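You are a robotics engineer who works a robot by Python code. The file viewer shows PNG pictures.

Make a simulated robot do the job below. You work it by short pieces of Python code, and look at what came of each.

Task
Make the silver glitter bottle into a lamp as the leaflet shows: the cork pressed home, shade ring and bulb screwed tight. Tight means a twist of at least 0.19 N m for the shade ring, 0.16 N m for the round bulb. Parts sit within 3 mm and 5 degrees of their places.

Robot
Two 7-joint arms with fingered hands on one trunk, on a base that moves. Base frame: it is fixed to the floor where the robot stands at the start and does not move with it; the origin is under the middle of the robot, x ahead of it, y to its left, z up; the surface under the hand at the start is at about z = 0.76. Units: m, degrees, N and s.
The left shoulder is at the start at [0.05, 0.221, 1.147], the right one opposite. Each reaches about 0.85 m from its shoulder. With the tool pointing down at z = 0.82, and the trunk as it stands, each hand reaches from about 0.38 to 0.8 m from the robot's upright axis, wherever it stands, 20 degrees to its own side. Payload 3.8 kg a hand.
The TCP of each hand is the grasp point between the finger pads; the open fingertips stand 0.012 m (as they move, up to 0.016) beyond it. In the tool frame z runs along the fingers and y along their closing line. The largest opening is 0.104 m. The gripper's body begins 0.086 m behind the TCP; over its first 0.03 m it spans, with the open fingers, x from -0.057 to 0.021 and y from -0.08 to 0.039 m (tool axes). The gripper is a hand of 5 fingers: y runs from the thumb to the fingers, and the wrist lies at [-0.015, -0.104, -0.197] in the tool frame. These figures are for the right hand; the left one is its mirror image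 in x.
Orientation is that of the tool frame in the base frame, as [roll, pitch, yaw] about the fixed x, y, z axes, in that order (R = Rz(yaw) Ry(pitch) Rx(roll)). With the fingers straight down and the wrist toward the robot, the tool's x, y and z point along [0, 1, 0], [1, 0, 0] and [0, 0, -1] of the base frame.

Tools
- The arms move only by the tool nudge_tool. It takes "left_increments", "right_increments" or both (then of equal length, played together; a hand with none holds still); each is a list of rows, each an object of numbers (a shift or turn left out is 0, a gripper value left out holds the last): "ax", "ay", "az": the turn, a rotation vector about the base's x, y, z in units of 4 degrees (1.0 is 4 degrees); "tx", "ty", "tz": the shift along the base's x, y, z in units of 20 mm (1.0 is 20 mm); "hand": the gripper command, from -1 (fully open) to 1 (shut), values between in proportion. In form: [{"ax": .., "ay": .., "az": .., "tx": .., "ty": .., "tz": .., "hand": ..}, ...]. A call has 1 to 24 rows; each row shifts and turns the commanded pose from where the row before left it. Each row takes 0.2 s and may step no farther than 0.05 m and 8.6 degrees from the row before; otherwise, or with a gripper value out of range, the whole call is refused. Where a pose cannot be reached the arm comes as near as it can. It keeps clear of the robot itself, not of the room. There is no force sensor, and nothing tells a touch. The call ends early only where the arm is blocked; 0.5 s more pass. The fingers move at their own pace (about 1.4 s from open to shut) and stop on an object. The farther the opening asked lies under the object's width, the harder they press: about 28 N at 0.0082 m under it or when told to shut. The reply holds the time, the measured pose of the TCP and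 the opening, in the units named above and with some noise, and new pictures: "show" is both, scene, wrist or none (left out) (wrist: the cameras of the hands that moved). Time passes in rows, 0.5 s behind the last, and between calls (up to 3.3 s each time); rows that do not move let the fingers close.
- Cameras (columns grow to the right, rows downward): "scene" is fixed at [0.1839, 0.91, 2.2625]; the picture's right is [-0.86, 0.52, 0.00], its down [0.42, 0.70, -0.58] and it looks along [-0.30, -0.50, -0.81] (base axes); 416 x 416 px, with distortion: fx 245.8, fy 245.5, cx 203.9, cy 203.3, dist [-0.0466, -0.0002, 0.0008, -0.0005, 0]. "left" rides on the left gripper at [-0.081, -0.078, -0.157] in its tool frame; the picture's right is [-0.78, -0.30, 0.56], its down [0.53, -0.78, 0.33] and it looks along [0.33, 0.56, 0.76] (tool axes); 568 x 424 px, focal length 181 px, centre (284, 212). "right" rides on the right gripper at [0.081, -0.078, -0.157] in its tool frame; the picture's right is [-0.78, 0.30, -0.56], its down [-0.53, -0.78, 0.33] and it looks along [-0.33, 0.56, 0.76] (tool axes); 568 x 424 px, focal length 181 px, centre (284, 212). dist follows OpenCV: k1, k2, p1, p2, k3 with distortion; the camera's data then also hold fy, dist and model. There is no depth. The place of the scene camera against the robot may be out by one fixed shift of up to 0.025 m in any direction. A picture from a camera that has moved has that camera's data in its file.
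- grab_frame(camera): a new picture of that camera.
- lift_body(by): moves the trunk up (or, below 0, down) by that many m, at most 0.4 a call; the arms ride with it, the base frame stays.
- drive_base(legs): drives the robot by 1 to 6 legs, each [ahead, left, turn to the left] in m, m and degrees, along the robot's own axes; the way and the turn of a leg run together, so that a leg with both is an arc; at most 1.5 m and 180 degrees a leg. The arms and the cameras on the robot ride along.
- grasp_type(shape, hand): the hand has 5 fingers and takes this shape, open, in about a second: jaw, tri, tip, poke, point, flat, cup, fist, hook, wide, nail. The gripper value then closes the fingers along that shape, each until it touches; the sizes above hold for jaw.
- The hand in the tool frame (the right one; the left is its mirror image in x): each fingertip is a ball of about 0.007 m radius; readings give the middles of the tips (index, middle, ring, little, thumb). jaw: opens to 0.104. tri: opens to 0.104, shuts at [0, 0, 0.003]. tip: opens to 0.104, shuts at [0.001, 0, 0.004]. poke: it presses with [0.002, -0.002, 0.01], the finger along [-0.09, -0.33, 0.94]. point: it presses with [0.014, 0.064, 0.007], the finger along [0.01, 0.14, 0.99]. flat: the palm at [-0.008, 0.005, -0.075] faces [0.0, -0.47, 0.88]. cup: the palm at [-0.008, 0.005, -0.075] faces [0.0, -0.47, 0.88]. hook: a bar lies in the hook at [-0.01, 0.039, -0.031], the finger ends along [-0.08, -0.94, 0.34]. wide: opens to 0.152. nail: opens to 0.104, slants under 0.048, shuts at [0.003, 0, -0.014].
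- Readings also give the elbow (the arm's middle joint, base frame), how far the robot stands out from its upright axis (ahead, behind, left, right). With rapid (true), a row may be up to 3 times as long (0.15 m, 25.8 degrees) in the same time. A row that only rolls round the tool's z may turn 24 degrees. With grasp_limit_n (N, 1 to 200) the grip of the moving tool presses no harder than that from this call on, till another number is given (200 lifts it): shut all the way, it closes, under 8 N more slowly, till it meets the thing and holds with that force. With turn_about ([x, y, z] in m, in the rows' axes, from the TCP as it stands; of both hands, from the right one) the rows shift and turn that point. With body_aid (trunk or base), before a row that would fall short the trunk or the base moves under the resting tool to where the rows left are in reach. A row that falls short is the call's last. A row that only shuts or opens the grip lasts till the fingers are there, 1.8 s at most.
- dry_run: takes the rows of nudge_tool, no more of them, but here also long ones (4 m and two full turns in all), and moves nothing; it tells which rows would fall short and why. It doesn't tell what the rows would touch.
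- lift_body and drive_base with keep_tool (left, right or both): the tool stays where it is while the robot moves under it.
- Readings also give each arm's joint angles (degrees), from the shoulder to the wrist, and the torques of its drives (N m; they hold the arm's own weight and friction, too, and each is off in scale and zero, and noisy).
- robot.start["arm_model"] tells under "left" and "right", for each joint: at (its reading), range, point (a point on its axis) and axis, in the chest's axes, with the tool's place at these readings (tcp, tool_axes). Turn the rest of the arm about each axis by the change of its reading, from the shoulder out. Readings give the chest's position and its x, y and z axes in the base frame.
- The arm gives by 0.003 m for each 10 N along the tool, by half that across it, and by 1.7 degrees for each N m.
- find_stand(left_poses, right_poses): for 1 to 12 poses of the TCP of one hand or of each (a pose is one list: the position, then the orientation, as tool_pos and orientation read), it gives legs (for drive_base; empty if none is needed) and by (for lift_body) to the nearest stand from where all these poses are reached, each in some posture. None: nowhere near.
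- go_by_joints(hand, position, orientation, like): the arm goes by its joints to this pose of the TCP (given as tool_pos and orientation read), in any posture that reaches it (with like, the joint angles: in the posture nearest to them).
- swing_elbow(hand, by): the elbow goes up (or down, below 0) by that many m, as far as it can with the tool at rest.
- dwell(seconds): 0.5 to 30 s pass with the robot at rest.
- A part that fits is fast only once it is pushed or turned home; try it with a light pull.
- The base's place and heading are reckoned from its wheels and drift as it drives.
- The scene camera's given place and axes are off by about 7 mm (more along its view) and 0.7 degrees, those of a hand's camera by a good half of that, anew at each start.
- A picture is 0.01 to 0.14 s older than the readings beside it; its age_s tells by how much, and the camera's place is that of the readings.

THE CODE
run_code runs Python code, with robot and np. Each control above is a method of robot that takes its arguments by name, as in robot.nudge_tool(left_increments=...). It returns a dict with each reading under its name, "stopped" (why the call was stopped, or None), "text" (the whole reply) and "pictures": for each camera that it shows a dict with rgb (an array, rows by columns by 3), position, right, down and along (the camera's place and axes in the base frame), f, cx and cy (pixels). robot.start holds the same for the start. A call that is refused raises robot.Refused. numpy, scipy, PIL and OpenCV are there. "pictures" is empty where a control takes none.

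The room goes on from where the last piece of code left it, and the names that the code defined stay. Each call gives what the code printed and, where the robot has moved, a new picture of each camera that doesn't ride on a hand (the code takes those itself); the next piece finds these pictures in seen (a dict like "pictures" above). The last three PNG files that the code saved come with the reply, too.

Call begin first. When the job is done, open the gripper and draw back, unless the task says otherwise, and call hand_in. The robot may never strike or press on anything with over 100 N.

Request:
begin()

```text
The code runs in /workdir/runs/start0.
time_s: 0.0
left_tool_pos: [0.5052, -0.0606, 1.1019]
left_orientation: [-179.9, 0.0, 90.1]
left_width: 0.1038
left_shape: jaw
left_fingertips: [[-0.0068, 0.0573, 0.0028], [0.0108, 0.0589, 0.0039], [0.0279, 0.0604, 0.0], [0.0425, 0.0566, -0.019], [0.0, -0.0584, 0.0019]]
left_joint angles: [86.6, 3.1, -52.3, 94.0, 37.4, -115.2, 61.0]
left_joint torques: [11.98, -0.04, 6.06, -0.02, -0.81, 0.42, 0.02]
left_elbow: [0.3399, 0.2156, 1.1068]
right_tool_pos: [0.3313, -0.4958, 1.1543]
right_orientation: [179.9, -0.1, 90.0]
right_width: 0.1035
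right_shape: jaw
right_fingertips: [[0.0063, 0.0581, 0.0033], [-0.0109, 0.0588, 0.0033], [-0.0283, 0.059, 0.0002], [-0.0424, 0.0574, -0.0194], [0.0005, -0.0588, 0.0016]]
right_joint angles: [9.2, 68.3, 58.6, 112.2, 80.5, -115.2, 3.8]
right_joint torques: [7.1, 15.77, 4.9, 1.54, -0.06, 0.66, -0.16]
right_elbow: [0.0664, -0.5008, 1.0597]
trunk travel left (down, up): [-0.225, 0.231]
robot x, y, heading: [-0.0017, 0.002, -0.2]
stands out: [0.582, 0.32, 0.295, 0.56]
chest position: [0.0108, 0.0003, 1.1521]
chest axes: [[0.99, 0.0, -0.141], [0.0, 1.0, 0.0001], [0.141, -0.0001, 0.99]]
at 0 s; pictures: scene
```

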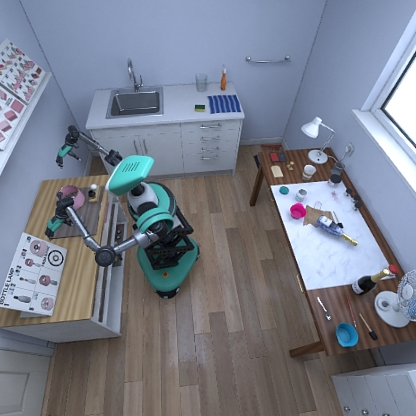

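```python
from PIL import Image
import cv2, json
print(robot.start.keys())
print(robot.start['arm_model'])
def save(p,name,s=2):
    im=Image.fromarray(p['rgb']); im=im.resize((int(im.width*s),int(im.height*s)),Image.LANCZOS); im.save(name)
P={}
for c in ['scene','left','right']:
    r=robot.grab_frame(camera=c)
    p=r['pictures'][c]; P[c]=p
    print({k:v for k,v in p.items() if k!='rgb'})
    save(p,c+'.png',3 if c=='scene' else 2)
```

```text
dict_keys(['stopped', 'text', 'time_s', 'left_tool_pos', 'left_orientation', 'left_width', 'left_shape', 'left_fingertips', 'left_joint angles', 'left_joint torques', 'left_elbow', 'right_tool_pos', 'right_orientation', 'right_width', 'right_shape', 'right_fingertips', 'right_joint angles', 'right_joint torques', 'right_elbow', 'trunk travel left (down, up)', 'robot x, y, heading', 'stands out', 'chest position', 'chest axes', 'pictures', 'arm_model'])
{'left': {'at': [86.64, 3.13, -52.28, 94.04, 37.4, -115.17, 61.01], 'range': [[-66.0, 170.0], [-23.0, 147.0], [-147.0, 147.0], [2.0, 144.0], [-164.0, 164.0], [-115.0, 115.0], [-172.0, 172.0]], 'point': [[0.0397, 0.1522, 0.0002], [0.0397, 0.2213, 0.0002], [0.127, 0.226, -0.0049], [0.3331, 0.2139, 0.0012], [0.3636, 0.1307, 0.0649], [0.3655, -0.0458, 0.2011], [0.4044, -0.0458, 0.1623]], 'axis': [[0.0, -1.0, 0.0001], [0.0583, 0.0001, 0.9983], [-0.9968, -0.0546, 0.0582], [-0.0128, -0.611, -0.7915], [-0.0084, 0.7916, -0.6109], [-0.6174, -0.4847, -0.6196], [-0.7084, 0.0, 0.7059]], 'slides': [False, False, False, False, False, False, False], 'tcp': [0.4967, -0.0608, 0.0206], 'tool_axes': [[-0.0001, 1.0, -0.0001], [0.99, 0.0001, 0.1409], [0.1409, -0.0001, -0.99]]}, 'right': {'at': [9.17, 68.3, 58.63, 112.24, 80.49, -115.17, 3.76], 'range': [[-66.0, 170.0], [-23.0, 147.0], [-147.0, 147.0],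 [2.0, 144.0], [-164.0, 164.0], [-115.0, 115.0], [-172.0, 172.0]], 'point': [[0.0397, -0.1519, 0.0003], [0.0397, -0.2209, 0.0003], [0.0449, -0.3023, -0.0317], [0.0684, -0.5016, -0.0807], [0.1096, -0.5243, 0.0177], [0.1846, -0.5111, 0.2273], [0.2236, -0.5111, 0.1885]], 'axis': [[0.0, -1.0, 0.0001], [-0.9872, 0.0, -0.1595], [0.059, -0.9292, -0.365], [-0.9201, -0.1924, 0.3412], [0.3362, 0.0595, 0.9399], [0.0464, -0.9978, 0.0466], [0.7084, 0.0, -0.7058]], 'slides': [False, False, False, False, False, False, False], 'tcp': [0.3158, -0.4961, 0.0467], 'tool_axes': [[0.0, 1.0, 0.0], [0.99, 0.0, 0.141], [0.141, 0.0, -0.99]]}}
{'position': array([0.1839, 0.91  , 2.2625]), 'right': array([-0.8553,  0.5182,  0.    ]), 'down': array([ 0.4216,  0.6958, -0.5815]), 'along': array([-0.3013, -0.4973, -0.8136]), 'f': 245.8, 'cx': 203.9, 'cy': 203.3, 'fy': 245.5, 'dist': array([-0.0466, -0.0002,  0.0008, -0.0005,  0.    ]), 'model': 'radial', 'age_s': 0.044}
{'position': array([ 0.4276, -0.1419,  1.2594]), 'right': array([-0.2959, -0.7759, -0.5572]), 'down': array([-0.7769,  0.5348, -0.3323]), 'along': array([ 0.5559,  0.3345, -0.7611]), 'f': 180.8, 'cx': 284.0, 'cy': 212.0, 'age_s': 0.039}
{'position': array([ 0.2523, -0.4155,  1.3105]), 'right': array([ 0.2959, -0.7758,  0.5572]), 'down': array([-0.7762, -0.5354, -0.3331]), 'along': array([ 0.5567, -0.334 , -0.7607]), 'f': 180.8, 'cx': 284.0, 'cy': 212.0, 'age_s': 0.029}
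at 0 s; pictures: scene.png, left.png, right.png
```

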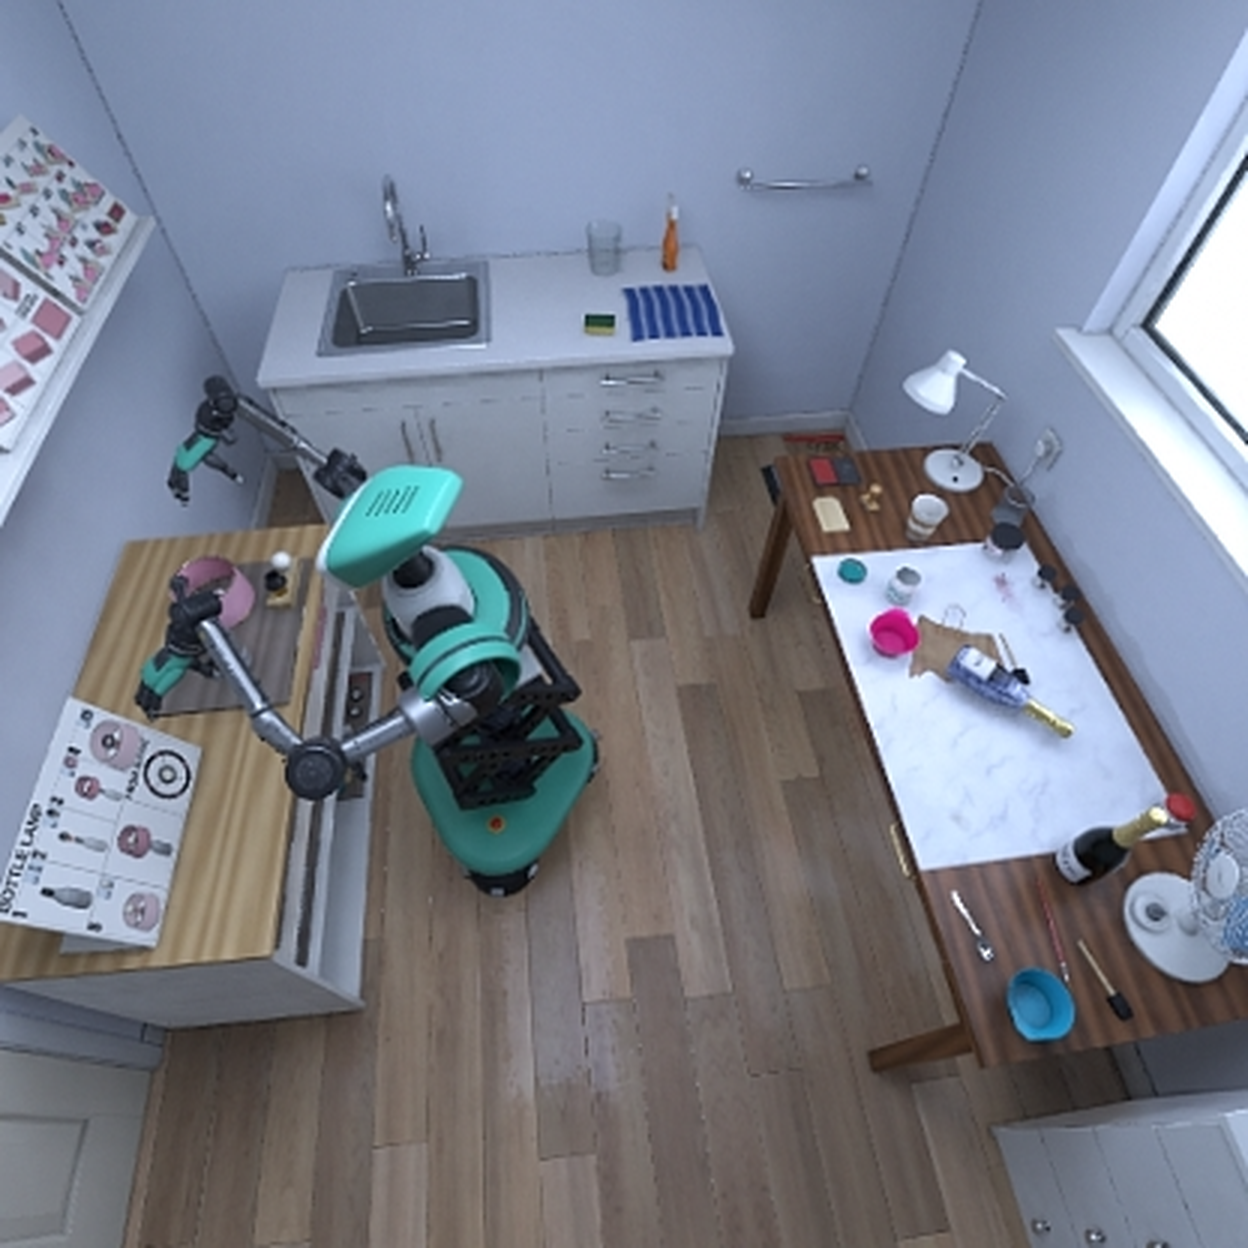

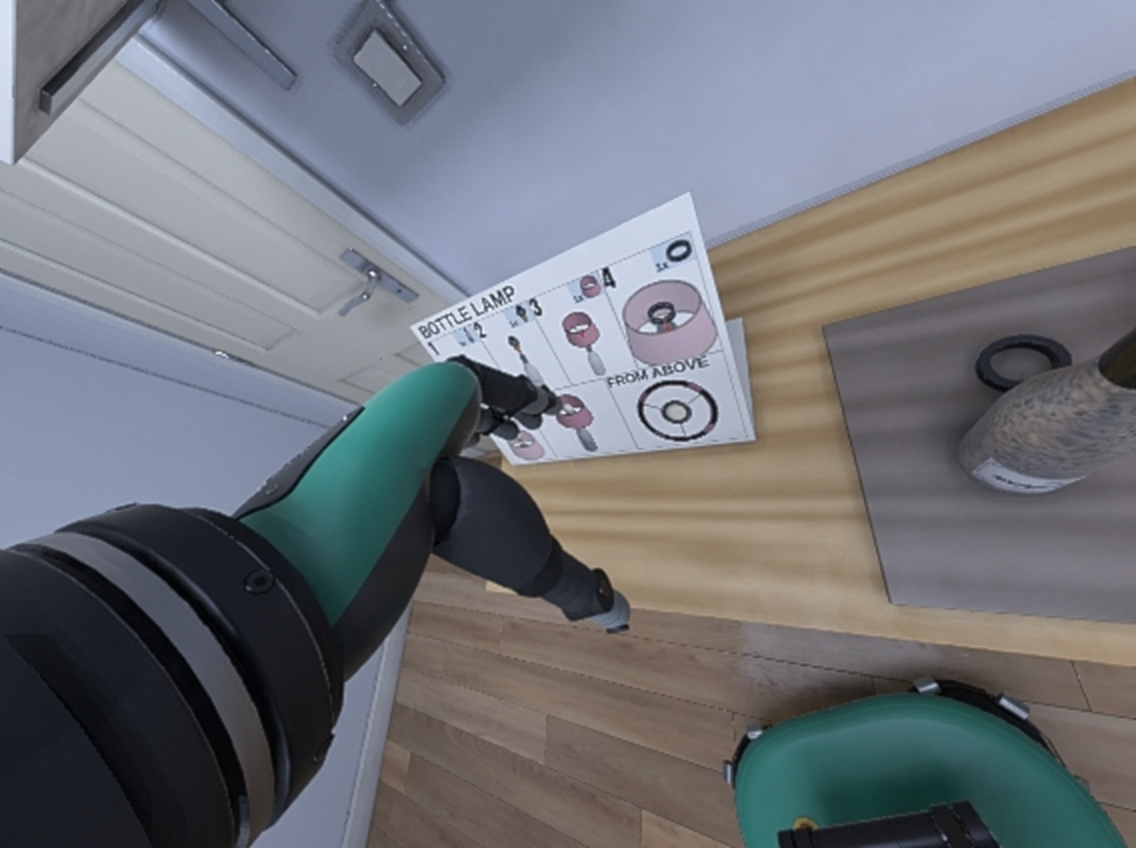

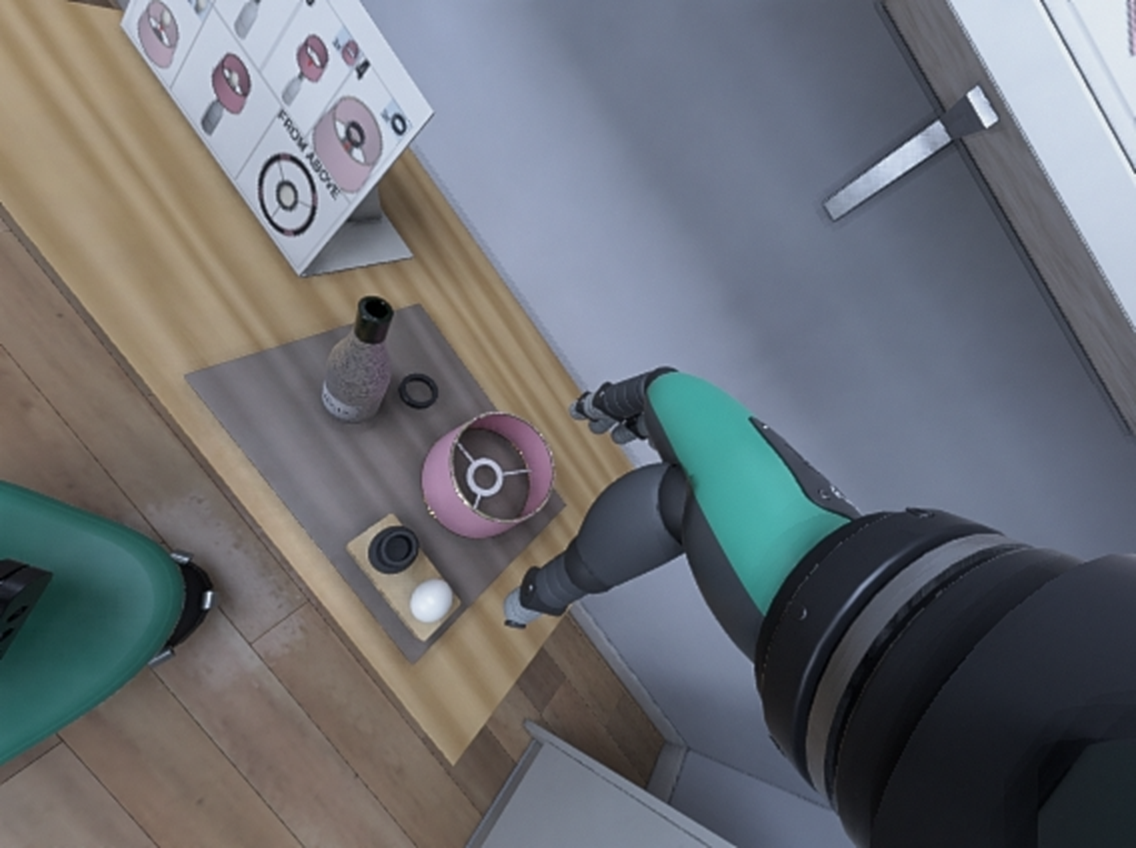

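```python
from scipy.spatial.transform import Rotation as Rot
np.set_printoptions(precision=4,suppress=True)
def ray(p,u,v):
    x=(u-p['cx'])/p['f']; y=(v-p['cy'])/p.get('fy',p['f'])
    if 'dist' in p:
        K=np.array([[p['f'],0,p['cx']],[0,p['fy'],p['cy']],[0,0,1]])
        x,y=cv2.undistortPoints(np.array([[[u,v]]],float),K,np.array(p['dist']))[0,0]
    d=np.array(p['along'])+x*np.array(p['right'])+y*np.array(p['down'])
    return np.array(p['position']),d/np.linalg.norm(d)
def onz(p,u,v,z):
    o,d=ray(p,u,v); return o+d*(z-o[2])/d[2]
def proj(p,X):
    X=np.atleast_2d(X)-np.array(p['position'])
    z=X@np.array(p['along']); x=X@np.array(p['right'])/z; y=X@np.array(p['down'])/z
    if 'dist' in p:
        k1,k2,p1,p2,k3=p['dist']; r2=x*x+y*y; f=1+k1*r2+k2*r2*r2
        x,y=x*f+2*p1*x*y+p2*(r2+2*x*x), y*f+p1*(r2+2*y*y)+2*p2*x*y
    return np.stack([p['cx']+p['f']*x,p['cy']+p.get('fy',p['f'])*y],1)
def tri(obs):
    A=np.zeros((3,3));b=np.zeros(3)
    for p,u,v in obs:
        o,d=ray(p,u,v); M=np.eye(3)-np.outer(d,d); A+=M;b+=M@o
    X=np.linalg.solve(A,b)
    return X,[ (proj(p,X)[0]-[u,v]).round(1) for p,u,v in obs]
L,R,S=P['left'],P['right'],P['scene']
print('leaflet br',tri([(L,755/2,440/2),(R,300/2,275/2)]))
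print('leaflet tr',tri([(L,690/2,193/2),(R,433/2,112/2)]))
print('mat far left',tri([(L,823/2,326/2),(R,418/2,304/2)]))
print('mat near left',tri([(L,890/2,602/2),(R,186/2,377/2)]))
print('ring',tri([(L,1023/2,364/2),(R,418/2,390/2)]))
print('leaflet bl', onz(L,512/2,464/2,0.76))
for n,u,v,z in [('bottle base',352,390,.76),('shade hub',484,477,.78),('socket',395,548,.83),('bulb',431,600,.83),('mat nr',415,662,.76),('mat fr',566,505,.76),('tab corner',455,765,.76)]:
    print(n,onz(R,u/2,v/2,z))
print('bottle top',[onz(R,374/2,309/2,z) for z in (.9,.95,1.0,1.05)])
```

```text
leaflet br (array([ 0.6072, -0.1638,  0.7472]), [array([-0.1, -0.9]), array([-0.8,  0.3])])
leaflet tr (array([ 0.7456, -0.2316,  1.0113]), [array([0.3, 1. ]), array([ 0.5, -0.5])])
mat far left (array([ 0.6915, -0.3112,  0.7531]), [array([0.1, 0.6]), array([ 0.4, -0.2])])
mat near left (array([ 0.3976, -0.1766,  0.752 ]), [array([-0.1, -1.5]), array([-1.5,  0.3])])
ring (array([ 0.5355, -0.3941,  0.7737]), [array([-0., -0.]), array([-0.,  0.])])
leaflet bl [0.7896 0.2187 0.76  ]
bottle base [ 0.487  -0.3223  0.76  ]
shade hub [ 0.4637 -0.5467  0.78  ]
socket [ 0.315  -0.4771  0.83  ]
bulb [ 0.2806 -0.5429  0.83  ]
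mat nr [ 0.2164 -0.5777  0.76  ]
mat fr [ 0.5026 -0.7107  0.76  ]
tab corner [ 0.1343 -0.6784  0.76  ]
bottle top [array([ 0.5298, -0.3068,  0.9   ]), array([ 0.496 , -0.3201,  0.95  ]), array([ 0.4622, -0.3333,  1.    ]), array([ 0.4284, -0.3465,  1.05  ])]
at 0 s; pictures: none, as the robot has not moved
```

```python
ST=dict(robot.start)
def upd(r):
    for k,v in r.items():
        if k not in('pictures','text','stopped'): ST[k]=v
    return r
def Rm(o): return Rot.from_euler('xyz',o,degrees=True).as_matrix()
def eul(M): return Rot.from_matrix(M).as_euler('xyz',degrees=True)
def rot(ax,deg): 
    ax=np.array(ax,float); return Rot.from_rotvec(ax/np.linalg.norm(ax)*np.radians(deg)).as_matrix()
def Rz(d): return rot([0,0,1],d)
def pose(h): return np.array(ST[h+'_tool_pos']),Rm(ST[h+'_orientation'])
def mkrows(p0,R0,p1,R1,step=0.03,astep=6,hand=None,n=None):
    dp=np.array(p1)-p0; rv=np.degrees(Rot.from_matrix(R1@R0.T).as_rotvec())
    if n is None: n=int(max(1,np.ceil(np.linalg.norm(dp)/step),np.ceil(np.linalg.norm(rv)/astep)))
    row=dict(tx=dp[0]/n/.02,ty=dp[1]/n/.02,tz=dp[2]/n/.02,ax=rv[0]/n/4,ay=rv[1]/n/4,az=rv[2]/n/4)
    row={k:float(v) for k,v in row.items()}
    if hand is not None: row['hand']=float(hand)
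    return [dict(row) for _ in range(n)]
def rep(h):
    print(h,'pos',ST[h+'_tool_pos'],'ori',ST[h+'_orientation'],'w',ST[h+'_width'],'q',ST[h+'_joint angles'],'elbow',ST[h+'_elbow'],'t',ST['time_s'])
def play(h,rows,**kw):
    r=None
    for i in range(0,len(rows),24):
        r=upd(robot.nudge_tool(**{h+'_increments':rows[i:i+24]},**kw))
        if r['stopped']: print('STOPPED',r['stopped']); break
    return r
def goto(h,p1,R1=None,step=0.03,astep=6,hand=None,quiet=False,**kw):
    p0,R0=pose(h)
    if R1 is None:R1=R0
    r=play(h,mkrows(p0,R0,p1,R1,step,astep,hand),**kw)
    if not quiet: rep(h)
    return r
def dry(h,p1,R1=None):
    p0,R0=pose(h)
    if R1 is None:R1=R0
    rows=mkrows(p0,R0,p1,R1,0.04,8)
    if len(rows)>24: rows=mkrows(p0,R0,p1,R1,n=24)
    r=robot.dry_run(**{h+'_increments':rows}); print(r['text']); return r
FR=[]
def snap(c,name=None,s=2):
    r=upd(robot.grab_frame(camera=c)); p=r['pictures'][c]; 
    p['st']=dict(ST); p['cam']=c
    FR.append(p); p['id']=len(FR)-1
    if name is not False: save(p,name or c+'.png',s if c!='scene' else 3)
    return p
def crop(p,u0,v0,u1,v1,name,s=6,grid=10,marks=None):
    u0,v0,u1,v1=map(int,(u0,v0,u1,v1))
    im=Image.fromarray(p['rgb']).crop((u0,v0,u1,v1)).resize(((u1-u0)*s,(v1-v0)*s),Image.BICUBIC)
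    a=np.array(im)
    if grid:
        for u in range((u0//grid+1)*grid,u1,grid):
            x=int((u-u0+.5)*s); cv2.line(a,(x,0),(x,8),(255,255,0),1); cv2.putText(a,str(u),(x-12,20),0,.35,(255,255,0),1)
        for v in range((v0//grid+1)*grid,v1,grid):
            y=int((v-v0+.5)*s); cv2.line(a,(0,y),(8,y),(255,255,0),1); cv2.putText(a,str(v),(10,y+4),0,.35,(255,255,0),1)
    if marks is not None:
        for m in marks: cv2.circle(a,(int((m[0]-u0+.5)*s),int((m[1]-v0+.5)*s)),1,(0,255,0),-1)
    Image.fromarray(a).save(name)
CAM={'left':np.array([-0.081,-0.078,-0.157]),'right':np.array([0.081,-0.078,-0.157])}
RD=Rm([180,0,90])
R1=Rz(-40)@rot([0,1,0],-25)@RD
print(R1, R1@np.array([0.33,0.56,0.76]))
pc=np.array([0.55,0.06,1.03]); p1=pc-R1@CAM['left']; print(p1)
dry('left',p1,R1)
```

```text
[[ 0.6428  0.6943  0.3237]
 [ 0.766  -0.5826 -0.2717]
 [ 0.      0.4226 -0.9063]] [ 0.847  -0.2799 -0.4521]
[0.707  0.034  0.9207]
every row is in reach
left fingertips at the last pose, as now bent (base frame): [[0.745, -0.006, 0.943], [0.757, 0.006, 0.942], [0.767, 0.02, 0.946], [0.768, 0.038, 0.962], [0.667, 0.067, 0.894]]
at 0 s; pictures: scene
```

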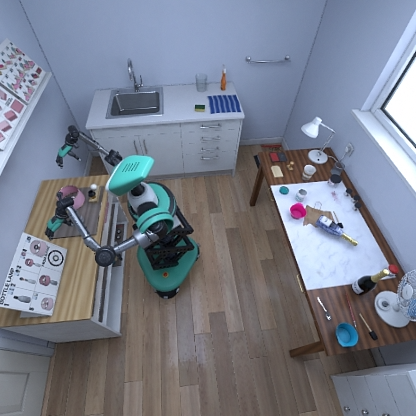

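```python
R1=Rz(-25)@rot([0,1,0],-20)@RD
pc=np.array([0.55,0.12,1.03]); p1=pc-R1@CAM['left']; print(p1)
dry('left',p1,R1)
goto('left',[0.55,0.1,1.08],R1)
goto('left',p1,R1)
p=snap('left',s=2.5)
```

```text
[0.6993 0.1397 0.9091]
every row is in reach
left fingertips at the last pose, as now bent (base frame): [[0.748, 0.111, 0.927], [0.756, 0.126, 0.927], [0.763, 0.141, 0.931], [0.761, 0.159, 0.947], [0.651, 0.163, 0.888]]
left pos [0.5504, 0.1008, 1.0815] ori [159.8, -0.2, 64.7] w 0.1038 q [68.4, 45.8, -41.2, 118.8, 51.3, -74.0, 31.7] elbow [0.2504, 0.4151, 1.0569] t 1.7
left pos [0.6998, 0.1376, 0.9075] ori [160.2, 0.1, 65.1] w 0.1038 q [61.2, 34.4, -47.9, 79.9, 49.6, -44.6, 8.5] elbow [0.2655, 0.3682, 1.0079] t 4.0
at 4 s; pictures: scene, left.png
```

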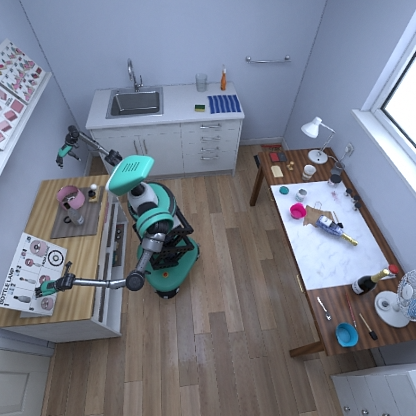

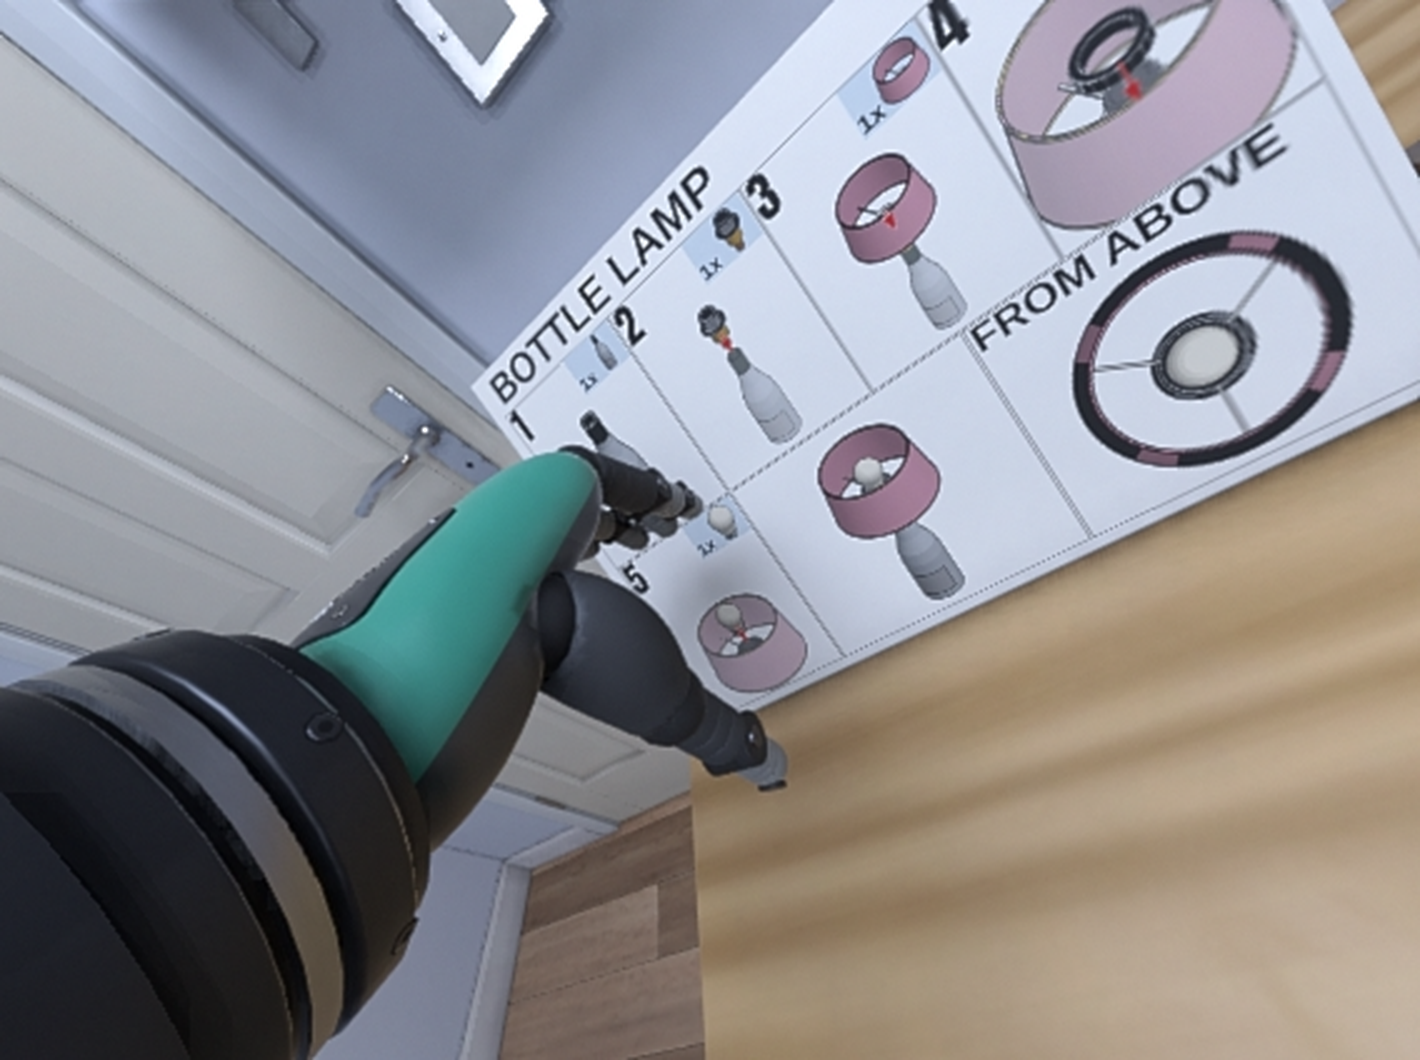

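```python
pA=p
br=np.array([0.6072,-0.1638,0.7472]); tr=np.array([0.7456,-0.2316,1.0113])
ex=np.array([-0.412,-0.911,0]); ey=(br-tr)/np.linalg.norm(br-tr)
tl=tr-0.42*ex
def rect(p,o,ex,ey,w,h,res,name):
    U,V=np.meshgrid(np.arange(0,w,res),np.arange(0,h,res))
    X=o+U[...,None]*ex+V[...,None]*ey
    uv=proj(p,X.reshape(-1,3)).reshape(*U.shape,2).astype(np.float32)
    a=cv2.remap(p['rgb'],uv[...,0],uv[...,1],cv2.INTER_CUBIC)
    if name: Image.fromarray(a).save(name)
    return a
rect(pA,tl-0.03*ex-0.01*ey,ex,ey,0.48,0.33,0.0004,'r1.png')
goto('left',np.array([0.6998, 0.1376, 0.9075])+0.07*ex+np.array([0,0,0.04]),R1)
p=snap('left',False)
rect(p,tl-0.03*ex-0.01*ey,ex,ey,0.48,0.33,0.0004,'r2.png');
```

```text
left pos [0.6708, 0.0753, 0.9478] ori [159.9, 0.1, 65.1] w 0.1038 q [63.3, 31.3, -49.5, 89.2, 40.5, -53.3, 21.0] elbow [0.2735, 0.3537, 1.0139] t 5.0
at 5 s; pictures: scene, r1.png, r2.png
```

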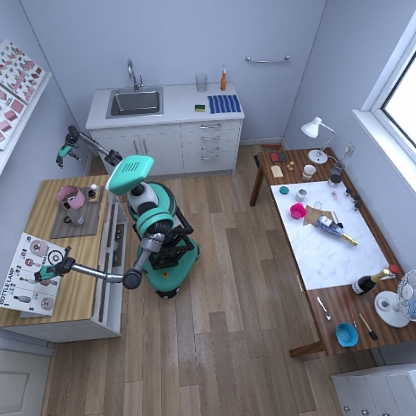

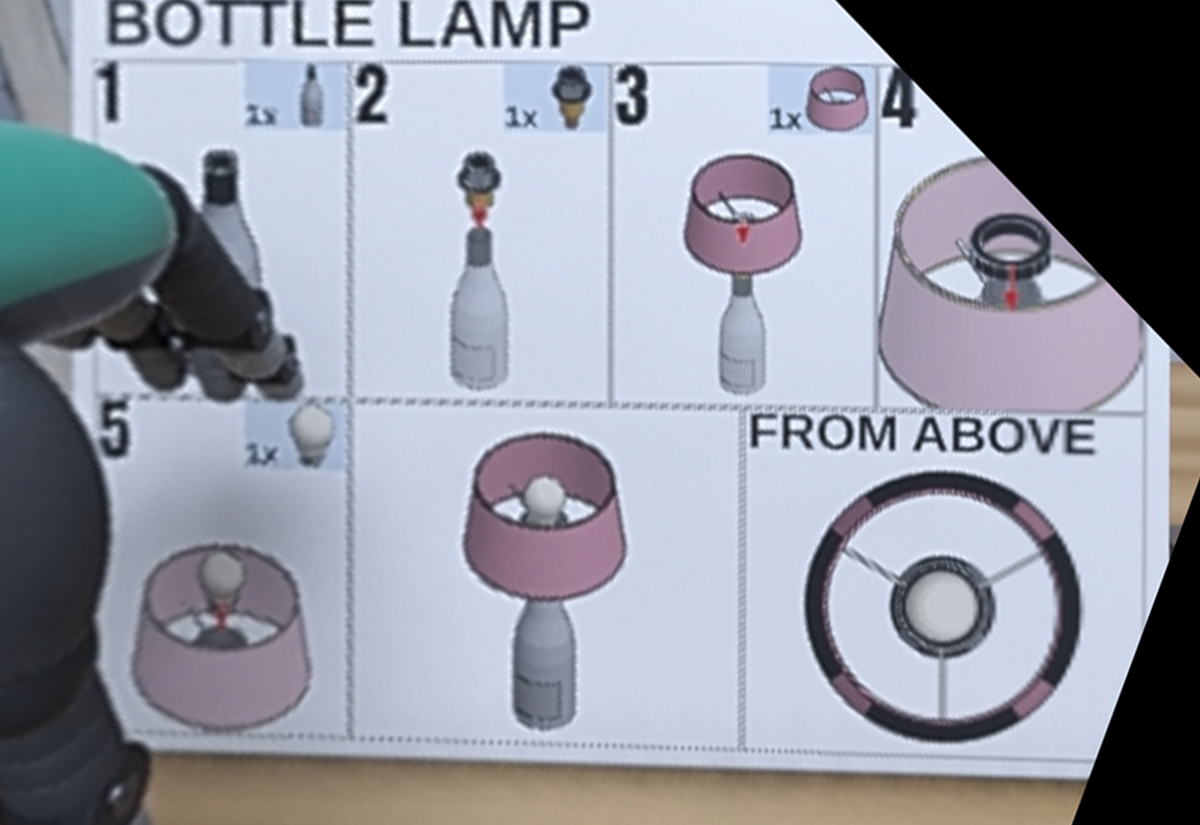

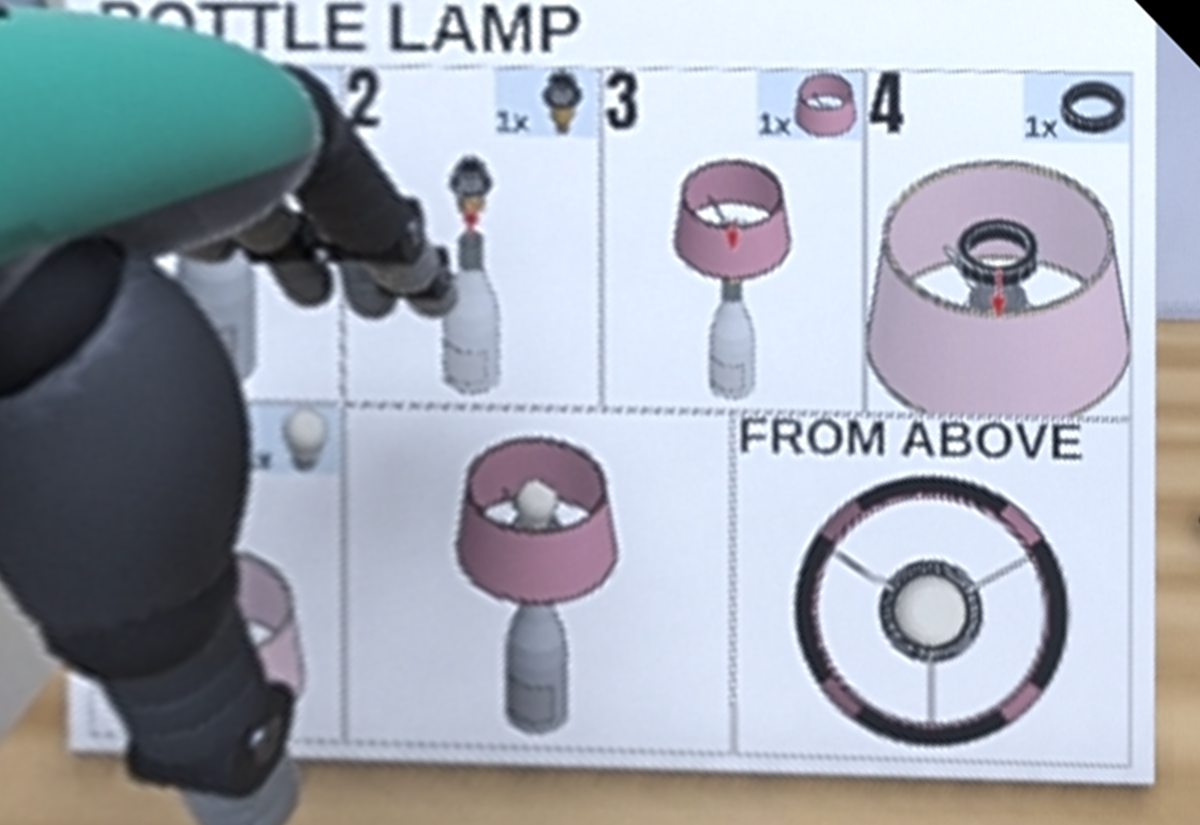

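```python
goto('left',[0.5,0.2,1.1],R1)
n=np.array([0.911,-0.412,0]); t=np.array([0.412,0.911,0])
for nm,p,u,v in [('back',L,1136,75),('back',L,708,247),('front',L,1136,666),('front',L,640,612),('backR',R,630,460),('frontR',R,455,765),('frontR',R,0,205)]:
    X=onz(p,u/2,v/2,0.75); print(nm,X,X@n,X@t)
# shelf: front top edge in scene picture and in the right picture
o,d=ray(S,150/3,218/3); 
for z in (1.3,1.4,1.5,1.6): X=onz(S,150/3,218/3,z); print(z,X,X@n,X@t)
for nn in (0.6,0.65,0.7,0.75,0.8,0.85,0.9):
    o,d=ray(R,990/2,90/2); X=o+d*(nn-o@n)/(d@n); 
    o,d=ray(R,830/2,212/2); Y=o+d*(nn-o@n)/(d@n)
    o,d=ray(R,960/2,10/2); Z=o+d*(nn-o@n)/(d@n)
    print(nn,X,X@t,Y,Y@t,Z)
```

```text
left pos [0.5024, 0.1993, 1.0995] ori [160.1, 0.0, 65.2] w 0.1038 q [58.1, 70.1, -26.3, 127.5, 71.0, -65.9, 25.8] elbow [0.1497, 0.4907, 1.0947] t 7.3
back [ 0.7532 -0.6841  0.75  ] 0.9680325724163753 -0.312933708292272
back [ 0.9417 -0.2844  0.75  ] 0.9750074433708352 0.12891808834924692
front [ 0.3101 -0.2862  0.75  ] 0.40037328751367535 -0.1329361860453304
front [0.473  0.0814 0.75  ] 0.3973309453507919 0.2690433102811676
backR [ 0.6778 -0.8331  0.75  ] 0.960746349993442 -0.4797166978403759
frontR [ 0.1321 -0.6832  0.75  ] 0.40184913093711433 -0.5679337855361574
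frontR [0.4719 0.0569 0.75  ] 0.4064720992194595 0.24631061471173432
1.3 [ 0.2235 -1.4659  1.3   ] 0.8075479402808357 -1.243310625154758
1.4 [ 0.2194 -1.219   1.4   ] 0.7021001438880217 -1.0201327108529654
1.5 [ 0.2153 -0.9722  1.5   ] 0.5966523474952076 -0.7969547965511724
1.6 [ 0.2112 -0.7253  1.6   ] 0.49120455110239336 -0.5737768822493791
0.6 [ 0.4331 -0.4987  1.3325] -0.2758615649173828 [ 0.4321 -0.5009  1.2868] -0.2782704999034379 [ 0.4432 -0.4763  1.3348]
0.65 [ 0.4785 -0.5196  1.3381] -0.27618540100752725 [ 0.4773 -0.5223  1.2808] -0.27919969125449906 [ 0.4912 -0.4915  1.3409]
0.7 [ 0.524  -0.5405  1.3436] -0.2765092370976717 [ 0.5225 -0.5438  1.2749] -0.28012888260556035 [ 0.5392 -0.5068  1.347 ]
0.75 [ 0.5694 -0.5614  1.3491] -0.27683307318781625 [ 0.5676 -0.5652  1.2689] -0.2810580739566215 [ 0.5872 -0.5221  1.3531]
0.8 [ 0.6148 -0.5823  1.3547] -0.2771569092779608 [ 0.6128 -0.5867  1.263 ] -0.28198726530768276 [ 0.6351 -0.5373  1.3592]
0.85 [ 0.6602 -0.6032  1.3602] -0.27748074536810535 [ 0.658  -0.6081  1.257 ] -0.282916456658744 [ 0.6831 -0.5526  1.3653]
0.9 [ 0.7057 -0.6241  1.3657] -0.2778045814582498 [ 0.7032 -0.6296  1.251 ] -0.2838456480098052 [ 0.7311 -0.5679  1.3714]
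at 7 s; pictures: scene
```

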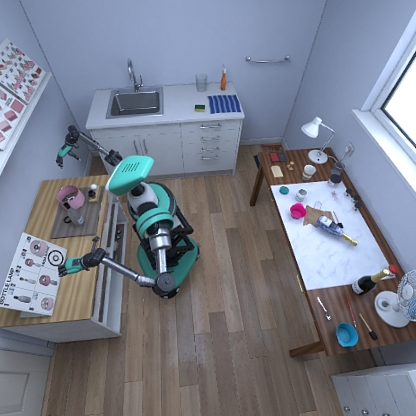

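```python
from scipy.optimize import least_squares
AM=robot.start['arm_model']
def fk_c(h,q,allp=False):
    m=AM[h]; T=np.eye(4); pts=[]
    for i in range(7):
        a=np.array(m['axis'][i]); c=np.array(m['point'][i]); pts.append(T[:3,:3]@c+T[:3,3])
        Ri=Rot.from_rotvec(a/np.linalg.norm(a)*np.radians(q[i]-m['at'][i])).as_matrix()
        Ti=np.eye(4); Ti[:3,:3]=Ri; Ti[:3,3]=c-Ri@c; T=T@Ti
    p=T[:3,:3]@np.array(m['tcp'])+T[:3,3]; Rr=T[:3,:3]@np.array(m['tool_axes']).T
    return (p,Rr,pts) if allp else (p,Rr)
def chest(): return np.array(ST['chest position']),np.array(ST['chest axes']).T
def fk(h,q,ch=None):
    c,C=ch or chest(); p,Rr,pts=fk_c(h,q,True); return c+C@p,C@Rr,[c+C@x for x in pts]
for h in ('left','right'):
    p_,R_,pts=fk(h,ST[h+'_joint angles']); print(p_,eul(R_),ST[h+'_tool_pos'],ST[h+'_orientation'],pts[3],ST[h+'_elbow'])
print(chest())
def ik(h,p,Rr,q0,ch=None,w=1e-4):
    c,C=ch or chest(); pc=C.T@(np.array(p)-c); Rc=C.T@Rr
    lo,hi=np.array(AM[h]['range']).T
    q0=np.clip(q0,lo+1.01,hi-1.01)
    def f(q):
        a,b=fk_c(h,q); return np.r_[(a-pc)*10,Rot.from_matrix(b@Rc.T).as_rotvec(),w*(q-q0)]
    s=least_squares(f,q0,bounds=(lo+1,hi-1),max_nfev=60)
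    e=f(s.x); return s.x,np.linalg.norm(e[:3])/10,np.degrees(np.linalg.norm(e[3:6]))
import time
t0=time.time()
for dz in (0,0.2):
  ch=(np.array([0.0108,0,1.152+dz]),chest()[1])
  for P0 in ([0.576,-0.093,1.02],[0.576,-0.2,1.02]):
    out=[]
    for sgn in (1,-1):
        q=np.array([60,40,50,90,0,-60,0.]); last=None
        for y in range(0,181,15):
            q,e,a=ik('right',P0,Rz(sgn*y)@RD,q,ch)
            if e>0.002 or a>1: break
            last=(sgn*y,q.round())
        out.append(last)
    print(dz,P0,out)
print(time.time()-t0)
```

```text
[0.5002 0.2002 1.0999] [160.1641   0.0604  65.2143] [0.5024, 0.1993, 1.0995] [160.1, 0.0, 65.2] [0.1533 0.4908 1.0951] [0.1497, 0.4907, 1.0947]
[ 0.3304 -0.4965  1.1542] [-179.9811   -0.0802   89.937 ] [0.33, -0.4955, 1.153] [180.0, -0.1, 90.0] [ 0.0676 -0.5023  1.0629] [0.0662, -0.4993, 1.0633]
(array([ 0.0114, -0.0006,  1.1521]), array([[ 0.9898,  0.    ,  0.1422],
       [ 0.    ,  1.    , -0.0002],
       [-0.1422,  0.0002,  0.9898]]))
0 [0.576, -0.093, 1.02] [(135, array([ 101.,    7.,  -73.,   26.,  111., -114., -106.])), (-30, array([  54.,  -16.,  -14.,   95.,  -31., -114.,   31.]))]
0 [0.576, -0.2, 1.02] [(135, array([ 108.,   19., -101.,   28.,  134., -114., -118.])), (-60, array([  57.,  -19.,    0.,   91.,  -54., -114.,   38.]))]
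0.2 [0.576, -0.093, 1.02] [(135, array([  81.,   -3.,  -26.,   11.,   53., -104., -125.])), (-90, array([  52.,  -22.,  -10.,   56.,  -46., -113.,   99.]))]
0.2 [0.576, -0.2, 1.02] [(135, array([  81.,    6.,  -24.,   11.,   51., -109., -134.])), (-135, array([  72.,  -21.,   38.,   32.,  -71., -114.,  129.]))]
9.638545274734497
at 7 s; pictures: none, as the robot has not moved
```

```python
r=upd(robot.drive_base(legs=[[0,0,-24.1]])); print(r['text'])
W=Rz(-24.3)   # base = W @ work
def pose(h): return W.T@np.array(ST[h+'_tool_pos']),W.T@Rm(ST[h+'_orientation'])
def chest(): return W.T@np.array(ST['chest position']),W.T@np.array(ST['chest axes']).T
def mkrows(p0,R0,p1,R1,step=0.03,astep=6,hand=None,n=None):
    dp=W@(np.array(p1)-p0); rv=W@np.degrees(Rot.from_matrix(R1@R0.T).as_rotvec())
    if n is None: n=int(max(1,np.ceil(np.linalg.norm(dp)/step),np.ceil(np.linalg.norm(rv)/astep)))
    row=dict(tx=dp[0]/n/.02,ty=dp[1]/n/.02,tz=dp[2]/n/.02,ax=rv[0]/n/4,ay=rv[1]/n/4,az=rv[2]/n/4)
    row={k:float(v) for k,v in row.items()}
    if hand is not None: row['hand']=float(hand)
    return [dict(row) for _ in range(n)]
def rep(h):
    p,Rr=pose(h)
    print(h,'W pos',p.round(4),'ori',eul(Rr).round(1),'w',ST[h+'_width'],'q',ST[h+'_joint angles'],'elb',(W.T@ST[h+'_elbow']).round(3),'t',ST['time_s'])
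def toW(p):
    p=dict(p)
    for k in ('position','right','down','along'): p[k]=W.T@np.array(p[k])
    return p
def snap(c,name=None,s=2):
    r=upd(robot.grab_frame(camera=c)); p=toW(r['pictures'][c]); 
    p['st']=dict(ST); p['cam']=c
    if c!='scene': p['tool']=pose(c)
    FR.append(p); p['id']=len(FR)-1
    if name is not False: save(p,name or c+'.png',s if c!='scene' else 3)
    return p
rep('left');rep('right')
a=snap('left');b=snap('right')
```

```text
time_s: 9.1
left_tool_pos: [0.5379, -0.021, 1.0995]
left_orientation: [160.2, 0.1, 41.1]
left_width: 0.1038
left_shape: jaw
left_fingertips: [[-0.0068, 0.0573, 0.0028], [0.0108, 0.0589, 0.0039], [0.0279, 0.0604, 0.0], [0.0425, 0.0566, -0.019], [0.0, -0.0584, 0.0019]]
left_joint angles: [58.2, 70.0, -26.3, 127.4, 71.0, -65.9, 25.7]
left_joint torques: [7.04, 7.06, 7.57, -1.97, -0.51, 1.03, -0.07]
left_elbow: [0.3404, 0.3837, 1.0929]
right_tool_pos: [0.0993, -0.5876, 1.1538]
right_orientation: [180.0, 0.0, 66.0]
right_width: 0.1037
right_shape: jaw
right_fingertips: [[0.0063, 0.0581, 0.0033], [-0.0109, 0.0588, 0.0033], [-0.0283, 0.059, 0.0002], [-0.0424, 0.0574, -0.0194], [0.0005, -0.0588, 0.0016]]
right_joint angles: [9.3, 68.4, 58.7, 112.2, 80.6, -115.2, 3.9]
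right_joint torques: [6.5, 16.29, 4.77, 1.33, -0.07, 0.61, -0.15]
right_elbow: [-0.1428, -0.4855, 1.0611]
trunk travel left (down, up): [-0.224, 0.232]
robot x, y, heading: [-0.0011, -0.0022, -23.9]
stands out: [0.573, 0.36, 0.569, 0.559]
chest position: [0.0101, -0.003, 1.1511]
chest axes: [[0.904, -0.4034, -0.1419], [0.4074, 0.9132, -0.0003], [0.1297, -0.0575, 0.9899]]
left W pos [0.4989 0.2022 1.0995] ori [160.2   0.1  65.4] w 0.1038 q [58.2, 70.0, -26.3, 127.4, 71.0, -65.9, 25.7] elb [0.152 0.49  1.093] t 9.1
right W pos [ 0.3323 -0.4947  1.1538] ori [180.    0.   90.3] w 0.1037 q [9.3, 68.4, 58.7, 112.2, 80.6, -115.2, 3.9] elb [ 0.07  -0.501  1.061] t 9.1
at 9 s; pictures: scene, left.png, right.png
```

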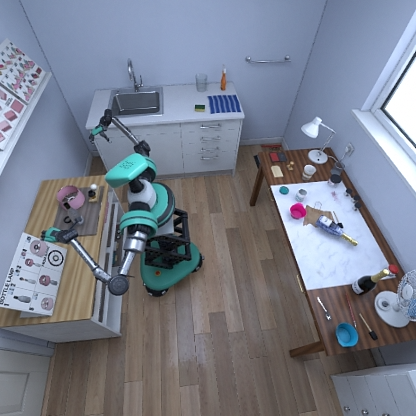

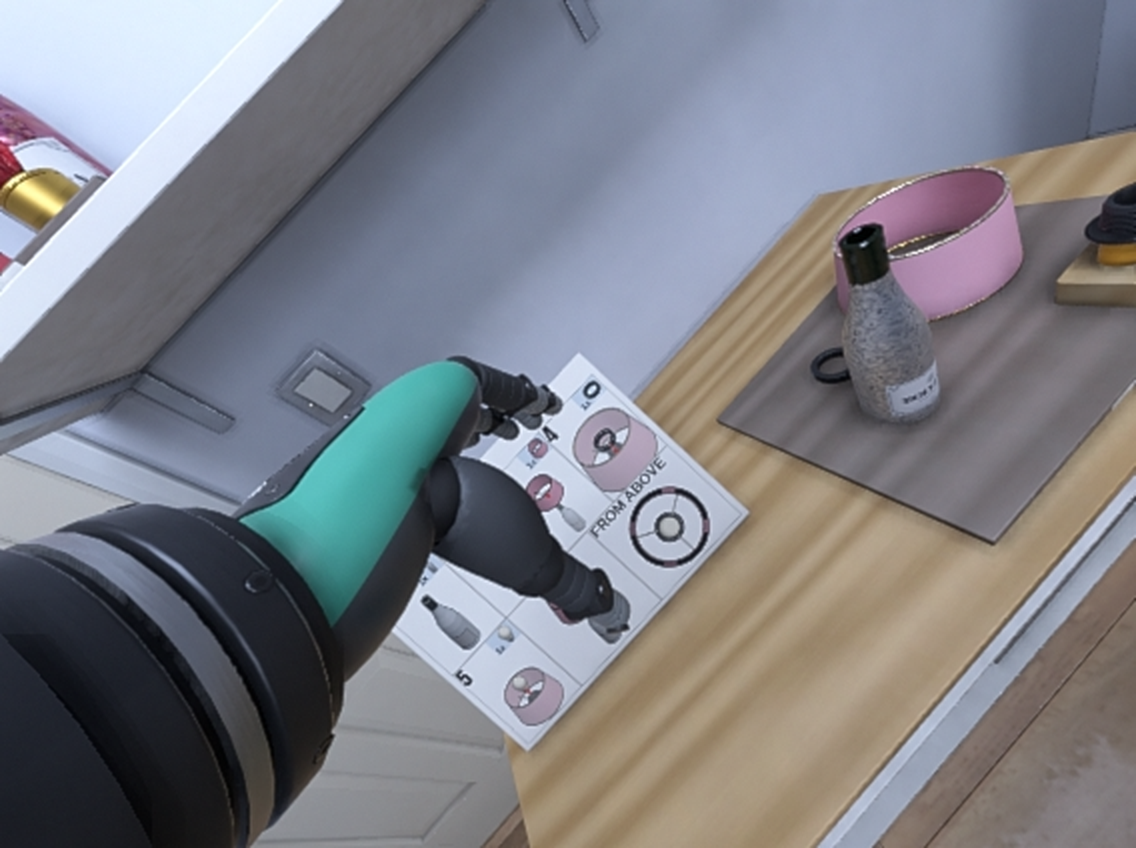

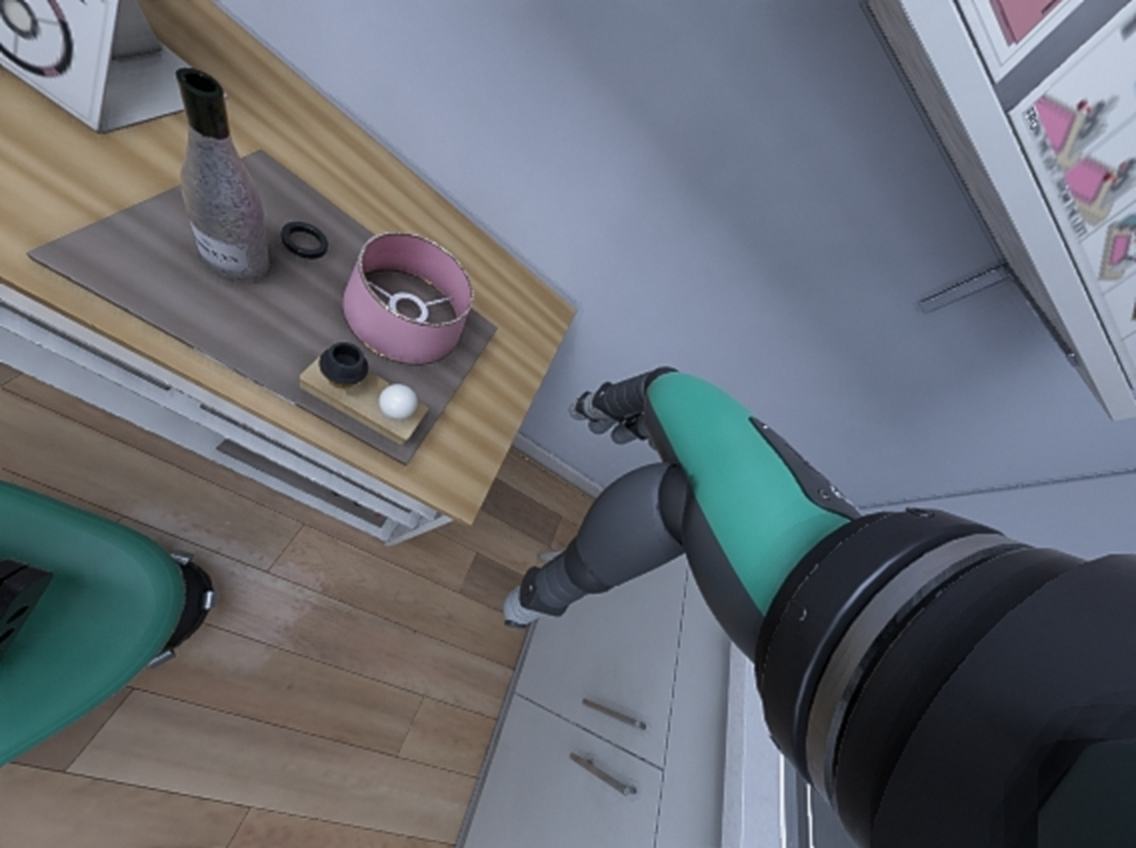

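```python
r=upd(robot.lift_body(by=0.1)); rep('right'); rep('left'); print(chest())
for i in range(4):
    p=snap('right',False); print(p['tool'][0],eul(p['tool'][1]),p['position'],ST['time_s'],p['rgb'][100,100])
goto('right',[0.50,-0.40,1.10],RD)
goto('right',[0.52,-0.38,0.92],RD)
a=snap('right','a.png',2.5)
```

```text
right W pos [ 0.3324 -0.4935  1.2531] ori [-179.8   -0.1   90.3] w 0.1037 q [15.6, 67.2, 46.0, 109.7, 75.8, -115.1, 3.1] elb [ 0.07  -0.499  1.165] t 10.8
left W pos [0.4999 0.2032 1.1993] ori [160.1   0.2  65.5] w 0.1038 q [50.4, 60.7, -23.0, 122.2, 66.2, -70.7, 21.1] elb [0.152 0.469 1.168] t 10.8
(array([-0.016 , -0.0002,  1.2515]), array([[ 0.9988, -0.0056,  0.0484],
       [ 0.0056,  1.    ,  0.0002],
       [-0.0484,  0.0001,  0.9988]]))
[ 0.3324 -0.4935  1.2531] [-179.8   -0.1   90.3] [ 0.2566 -0.4126  1.411 ] 10.8 [152 134 107]
[ 0.3324 -0.4935  1.2531] [-179.8   -0.1   90.3] [ 0.2566 -0.4126  1.411 ] 10.8 [159 140 112]
[ 0.3324 -0.4935  1.2531] [-179.8   -0.1   90.3] [ 0.2566 -0.4126  1.411 ] 10.8 [149 130 105]
[ 0.3324 -0.4935  1.2531] [-179.8   -0.1   90.3] [ 0.2566 -0.4126  1.411 ] 10.8 [148 130 104]
right W pos [ 0.4991 -0.402   1.101 ] ori [179.6   0.3  89.9] w 0.1037 q [30.9, 72.8, -11.2, 106.4, 66.8, -76.0, 19.9] elb [ 0.094 -0.498  1.186] t 13.8
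right W pos [ 0.5208 -0.3792  0.9181] ori [-180.    -0.1   90.1] w 0.1037 q [19.3, 61.4, -20.7, 99.0, 50.0, -57.5, 21.6] elb [ 0.095 -0.472  1.116] t 15.7
at 16 s; pictures: scene, a.png
```

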